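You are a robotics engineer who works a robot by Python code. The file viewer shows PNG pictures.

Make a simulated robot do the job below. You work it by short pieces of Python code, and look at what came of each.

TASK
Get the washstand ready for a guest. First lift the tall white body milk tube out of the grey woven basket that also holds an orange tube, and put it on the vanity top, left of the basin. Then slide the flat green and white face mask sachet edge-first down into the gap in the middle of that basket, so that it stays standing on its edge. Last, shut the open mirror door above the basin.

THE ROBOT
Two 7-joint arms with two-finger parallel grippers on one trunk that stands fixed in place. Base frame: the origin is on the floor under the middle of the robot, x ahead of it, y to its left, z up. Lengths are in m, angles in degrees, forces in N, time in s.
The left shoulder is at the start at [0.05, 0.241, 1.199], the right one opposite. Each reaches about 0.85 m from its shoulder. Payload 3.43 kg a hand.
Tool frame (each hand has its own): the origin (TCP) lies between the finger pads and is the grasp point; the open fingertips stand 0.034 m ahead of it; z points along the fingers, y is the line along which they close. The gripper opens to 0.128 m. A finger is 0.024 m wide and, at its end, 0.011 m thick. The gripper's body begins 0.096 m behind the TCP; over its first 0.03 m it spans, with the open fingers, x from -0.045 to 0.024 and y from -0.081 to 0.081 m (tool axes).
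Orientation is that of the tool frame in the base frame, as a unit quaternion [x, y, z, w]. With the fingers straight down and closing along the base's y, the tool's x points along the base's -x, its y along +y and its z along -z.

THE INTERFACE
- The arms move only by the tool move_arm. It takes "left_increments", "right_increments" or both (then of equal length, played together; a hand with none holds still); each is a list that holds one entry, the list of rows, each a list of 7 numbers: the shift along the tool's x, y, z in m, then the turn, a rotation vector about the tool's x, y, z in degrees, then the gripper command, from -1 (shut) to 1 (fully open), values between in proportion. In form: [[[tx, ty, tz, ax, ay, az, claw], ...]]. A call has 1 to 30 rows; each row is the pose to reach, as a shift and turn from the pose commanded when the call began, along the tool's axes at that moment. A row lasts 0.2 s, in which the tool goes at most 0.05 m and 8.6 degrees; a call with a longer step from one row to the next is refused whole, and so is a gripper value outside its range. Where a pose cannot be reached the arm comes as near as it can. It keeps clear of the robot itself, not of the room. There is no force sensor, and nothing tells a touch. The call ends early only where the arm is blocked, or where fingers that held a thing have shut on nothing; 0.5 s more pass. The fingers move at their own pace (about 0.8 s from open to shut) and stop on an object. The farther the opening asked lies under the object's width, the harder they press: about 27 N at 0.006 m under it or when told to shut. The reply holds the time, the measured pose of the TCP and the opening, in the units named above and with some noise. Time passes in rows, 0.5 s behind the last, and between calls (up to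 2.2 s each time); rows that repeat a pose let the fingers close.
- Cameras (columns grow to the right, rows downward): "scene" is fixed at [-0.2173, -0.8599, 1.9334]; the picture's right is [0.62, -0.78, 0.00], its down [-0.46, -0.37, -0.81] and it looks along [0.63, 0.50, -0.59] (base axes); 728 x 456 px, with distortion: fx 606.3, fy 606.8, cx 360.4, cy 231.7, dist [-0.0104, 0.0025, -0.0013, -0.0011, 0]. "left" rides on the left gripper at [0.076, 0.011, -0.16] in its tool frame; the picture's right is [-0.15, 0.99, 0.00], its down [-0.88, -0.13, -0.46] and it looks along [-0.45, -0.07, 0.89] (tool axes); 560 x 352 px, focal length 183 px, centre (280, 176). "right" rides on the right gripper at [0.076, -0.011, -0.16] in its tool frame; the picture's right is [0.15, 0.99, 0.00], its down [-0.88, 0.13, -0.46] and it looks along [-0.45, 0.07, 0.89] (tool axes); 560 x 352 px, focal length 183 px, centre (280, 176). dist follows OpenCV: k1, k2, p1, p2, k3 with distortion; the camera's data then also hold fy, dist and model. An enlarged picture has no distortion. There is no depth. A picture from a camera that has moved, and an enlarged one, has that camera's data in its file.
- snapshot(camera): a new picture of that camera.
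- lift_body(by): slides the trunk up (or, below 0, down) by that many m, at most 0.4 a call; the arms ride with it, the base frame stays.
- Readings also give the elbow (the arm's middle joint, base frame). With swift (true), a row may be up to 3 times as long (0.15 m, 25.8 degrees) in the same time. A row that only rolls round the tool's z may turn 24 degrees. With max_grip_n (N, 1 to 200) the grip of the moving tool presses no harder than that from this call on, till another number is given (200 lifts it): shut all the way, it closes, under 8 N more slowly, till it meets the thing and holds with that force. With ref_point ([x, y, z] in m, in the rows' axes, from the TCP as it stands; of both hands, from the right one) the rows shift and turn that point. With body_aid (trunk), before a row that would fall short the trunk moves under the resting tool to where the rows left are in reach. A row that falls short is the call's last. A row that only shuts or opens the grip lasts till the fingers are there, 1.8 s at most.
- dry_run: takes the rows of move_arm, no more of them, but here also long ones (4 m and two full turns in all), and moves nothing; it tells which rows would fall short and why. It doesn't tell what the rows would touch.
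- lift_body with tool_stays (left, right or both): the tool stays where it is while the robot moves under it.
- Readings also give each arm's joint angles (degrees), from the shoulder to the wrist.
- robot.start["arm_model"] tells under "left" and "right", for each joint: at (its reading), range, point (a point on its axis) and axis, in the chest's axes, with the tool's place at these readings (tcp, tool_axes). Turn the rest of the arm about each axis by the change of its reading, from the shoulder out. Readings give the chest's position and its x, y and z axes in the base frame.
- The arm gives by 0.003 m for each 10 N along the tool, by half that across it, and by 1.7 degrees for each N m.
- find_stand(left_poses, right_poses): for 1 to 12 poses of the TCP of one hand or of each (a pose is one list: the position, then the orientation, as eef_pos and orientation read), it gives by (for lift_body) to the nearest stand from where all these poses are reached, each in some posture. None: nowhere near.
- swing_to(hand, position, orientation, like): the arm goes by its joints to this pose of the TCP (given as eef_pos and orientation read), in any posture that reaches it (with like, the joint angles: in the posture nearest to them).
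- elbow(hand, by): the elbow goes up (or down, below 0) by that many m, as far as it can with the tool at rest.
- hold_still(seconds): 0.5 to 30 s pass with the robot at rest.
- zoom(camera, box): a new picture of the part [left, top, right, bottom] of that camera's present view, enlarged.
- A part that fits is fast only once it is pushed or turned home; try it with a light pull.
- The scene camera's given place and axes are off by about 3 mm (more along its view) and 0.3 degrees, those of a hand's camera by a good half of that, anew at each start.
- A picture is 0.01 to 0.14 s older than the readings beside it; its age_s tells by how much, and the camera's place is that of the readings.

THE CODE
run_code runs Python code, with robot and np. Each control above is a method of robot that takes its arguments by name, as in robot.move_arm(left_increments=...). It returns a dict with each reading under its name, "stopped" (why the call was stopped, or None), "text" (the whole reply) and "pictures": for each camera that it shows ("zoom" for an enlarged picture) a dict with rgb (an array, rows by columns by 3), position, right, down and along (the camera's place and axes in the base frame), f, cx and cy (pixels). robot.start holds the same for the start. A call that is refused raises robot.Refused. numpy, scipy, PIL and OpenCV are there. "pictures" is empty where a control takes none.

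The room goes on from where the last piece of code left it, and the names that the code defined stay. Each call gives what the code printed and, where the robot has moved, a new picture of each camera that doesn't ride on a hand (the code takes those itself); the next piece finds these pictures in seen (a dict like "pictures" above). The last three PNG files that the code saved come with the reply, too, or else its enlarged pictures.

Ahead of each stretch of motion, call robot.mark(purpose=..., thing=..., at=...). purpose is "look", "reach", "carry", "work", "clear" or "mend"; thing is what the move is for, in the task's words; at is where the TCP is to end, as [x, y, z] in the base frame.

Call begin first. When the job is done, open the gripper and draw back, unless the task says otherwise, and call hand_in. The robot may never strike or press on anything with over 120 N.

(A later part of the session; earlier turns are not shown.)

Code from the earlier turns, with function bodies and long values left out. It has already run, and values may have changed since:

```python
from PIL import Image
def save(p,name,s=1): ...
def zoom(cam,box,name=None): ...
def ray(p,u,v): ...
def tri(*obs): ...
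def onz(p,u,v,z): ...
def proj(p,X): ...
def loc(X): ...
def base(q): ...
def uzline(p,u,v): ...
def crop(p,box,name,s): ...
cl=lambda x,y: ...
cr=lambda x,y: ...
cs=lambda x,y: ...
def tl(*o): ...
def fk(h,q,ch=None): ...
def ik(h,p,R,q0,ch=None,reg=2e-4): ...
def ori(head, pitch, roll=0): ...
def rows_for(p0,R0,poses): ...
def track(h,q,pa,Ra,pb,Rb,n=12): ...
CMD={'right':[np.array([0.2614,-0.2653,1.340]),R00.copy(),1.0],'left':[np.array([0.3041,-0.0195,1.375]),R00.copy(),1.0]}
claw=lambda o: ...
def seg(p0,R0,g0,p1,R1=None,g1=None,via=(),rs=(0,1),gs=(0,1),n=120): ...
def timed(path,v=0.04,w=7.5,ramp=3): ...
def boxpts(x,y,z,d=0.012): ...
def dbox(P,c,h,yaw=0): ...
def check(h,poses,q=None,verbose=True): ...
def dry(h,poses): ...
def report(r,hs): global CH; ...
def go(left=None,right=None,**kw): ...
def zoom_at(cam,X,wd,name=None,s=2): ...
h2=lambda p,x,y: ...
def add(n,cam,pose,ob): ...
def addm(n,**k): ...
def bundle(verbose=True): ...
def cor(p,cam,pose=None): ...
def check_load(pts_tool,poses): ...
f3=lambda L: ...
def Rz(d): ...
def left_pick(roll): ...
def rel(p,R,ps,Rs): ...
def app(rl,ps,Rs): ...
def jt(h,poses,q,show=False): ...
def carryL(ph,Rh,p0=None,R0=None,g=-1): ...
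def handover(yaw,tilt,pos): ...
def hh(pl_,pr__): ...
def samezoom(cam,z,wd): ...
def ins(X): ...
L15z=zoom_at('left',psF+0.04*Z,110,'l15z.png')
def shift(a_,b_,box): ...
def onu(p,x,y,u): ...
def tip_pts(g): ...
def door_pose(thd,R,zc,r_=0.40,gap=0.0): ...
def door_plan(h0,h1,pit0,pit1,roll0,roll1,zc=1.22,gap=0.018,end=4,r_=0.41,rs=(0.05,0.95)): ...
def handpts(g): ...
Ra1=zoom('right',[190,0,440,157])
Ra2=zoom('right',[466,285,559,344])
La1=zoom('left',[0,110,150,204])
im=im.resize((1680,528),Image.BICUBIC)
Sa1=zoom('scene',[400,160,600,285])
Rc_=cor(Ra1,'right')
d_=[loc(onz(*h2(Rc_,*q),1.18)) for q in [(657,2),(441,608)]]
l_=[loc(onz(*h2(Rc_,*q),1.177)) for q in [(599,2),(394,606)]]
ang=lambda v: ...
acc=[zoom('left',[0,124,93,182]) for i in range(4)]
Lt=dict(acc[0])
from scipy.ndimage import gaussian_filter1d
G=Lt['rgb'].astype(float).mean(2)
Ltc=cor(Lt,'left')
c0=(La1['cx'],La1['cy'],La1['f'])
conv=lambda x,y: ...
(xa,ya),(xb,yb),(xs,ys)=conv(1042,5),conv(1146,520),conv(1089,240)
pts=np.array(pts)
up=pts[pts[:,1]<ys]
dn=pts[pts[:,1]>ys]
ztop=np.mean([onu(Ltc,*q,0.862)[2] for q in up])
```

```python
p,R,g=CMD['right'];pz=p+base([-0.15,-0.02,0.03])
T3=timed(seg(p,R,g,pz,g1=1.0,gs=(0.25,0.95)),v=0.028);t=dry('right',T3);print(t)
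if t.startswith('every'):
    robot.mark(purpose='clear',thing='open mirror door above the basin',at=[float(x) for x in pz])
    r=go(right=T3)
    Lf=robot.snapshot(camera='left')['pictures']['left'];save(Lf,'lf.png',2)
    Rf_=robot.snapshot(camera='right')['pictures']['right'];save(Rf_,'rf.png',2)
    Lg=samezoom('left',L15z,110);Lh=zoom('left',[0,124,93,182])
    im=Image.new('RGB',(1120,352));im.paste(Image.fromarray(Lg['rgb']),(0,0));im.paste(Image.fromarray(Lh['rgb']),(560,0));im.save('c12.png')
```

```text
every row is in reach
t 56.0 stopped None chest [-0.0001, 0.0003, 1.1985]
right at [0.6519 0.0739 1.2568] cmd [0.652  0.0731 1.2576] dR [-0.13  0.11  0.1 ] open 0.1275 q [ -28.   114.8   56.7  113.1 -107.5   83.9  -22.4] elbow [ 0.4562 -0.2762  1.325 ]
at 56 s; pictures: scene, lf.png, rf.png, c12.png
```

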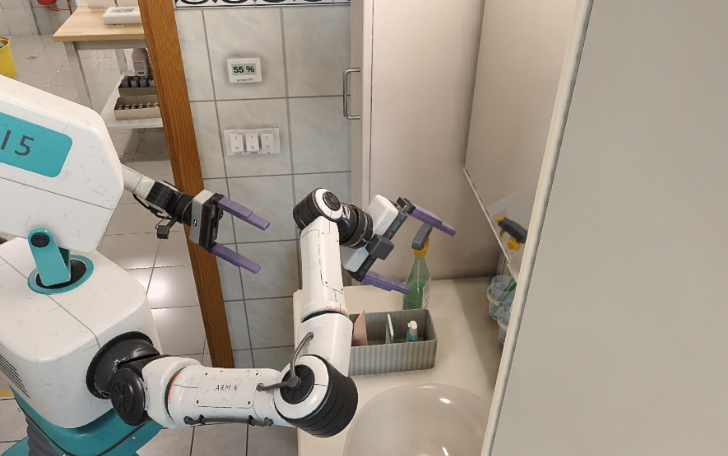

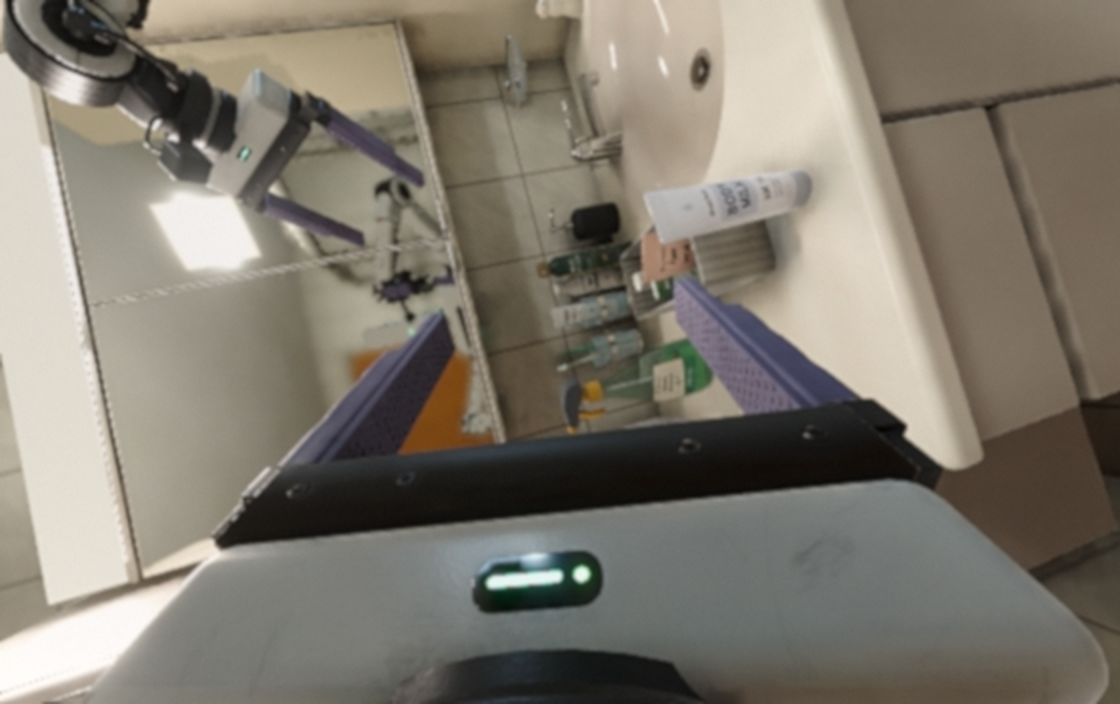

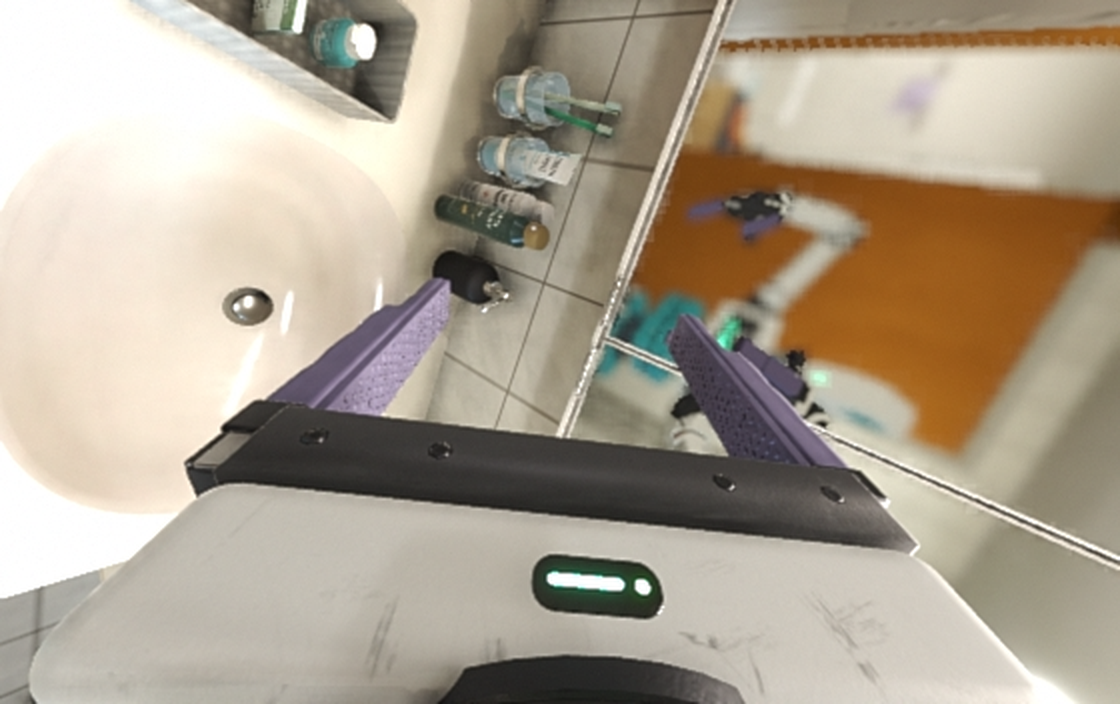

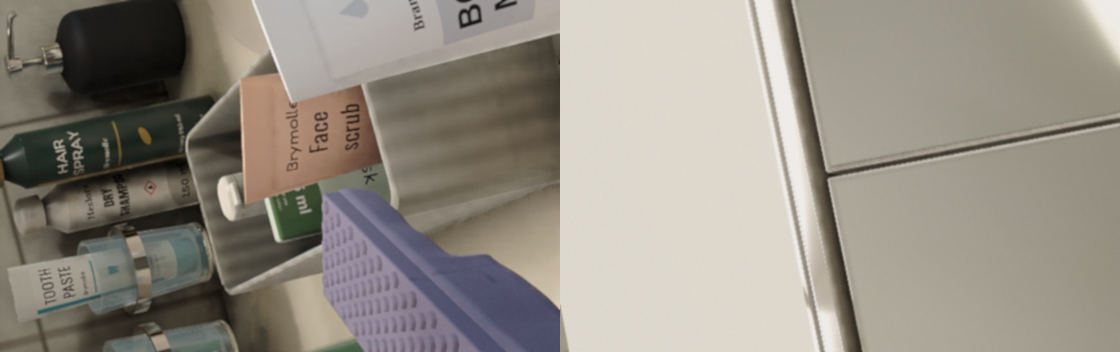

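Request:
hand_in()

```text
Handed in.
```

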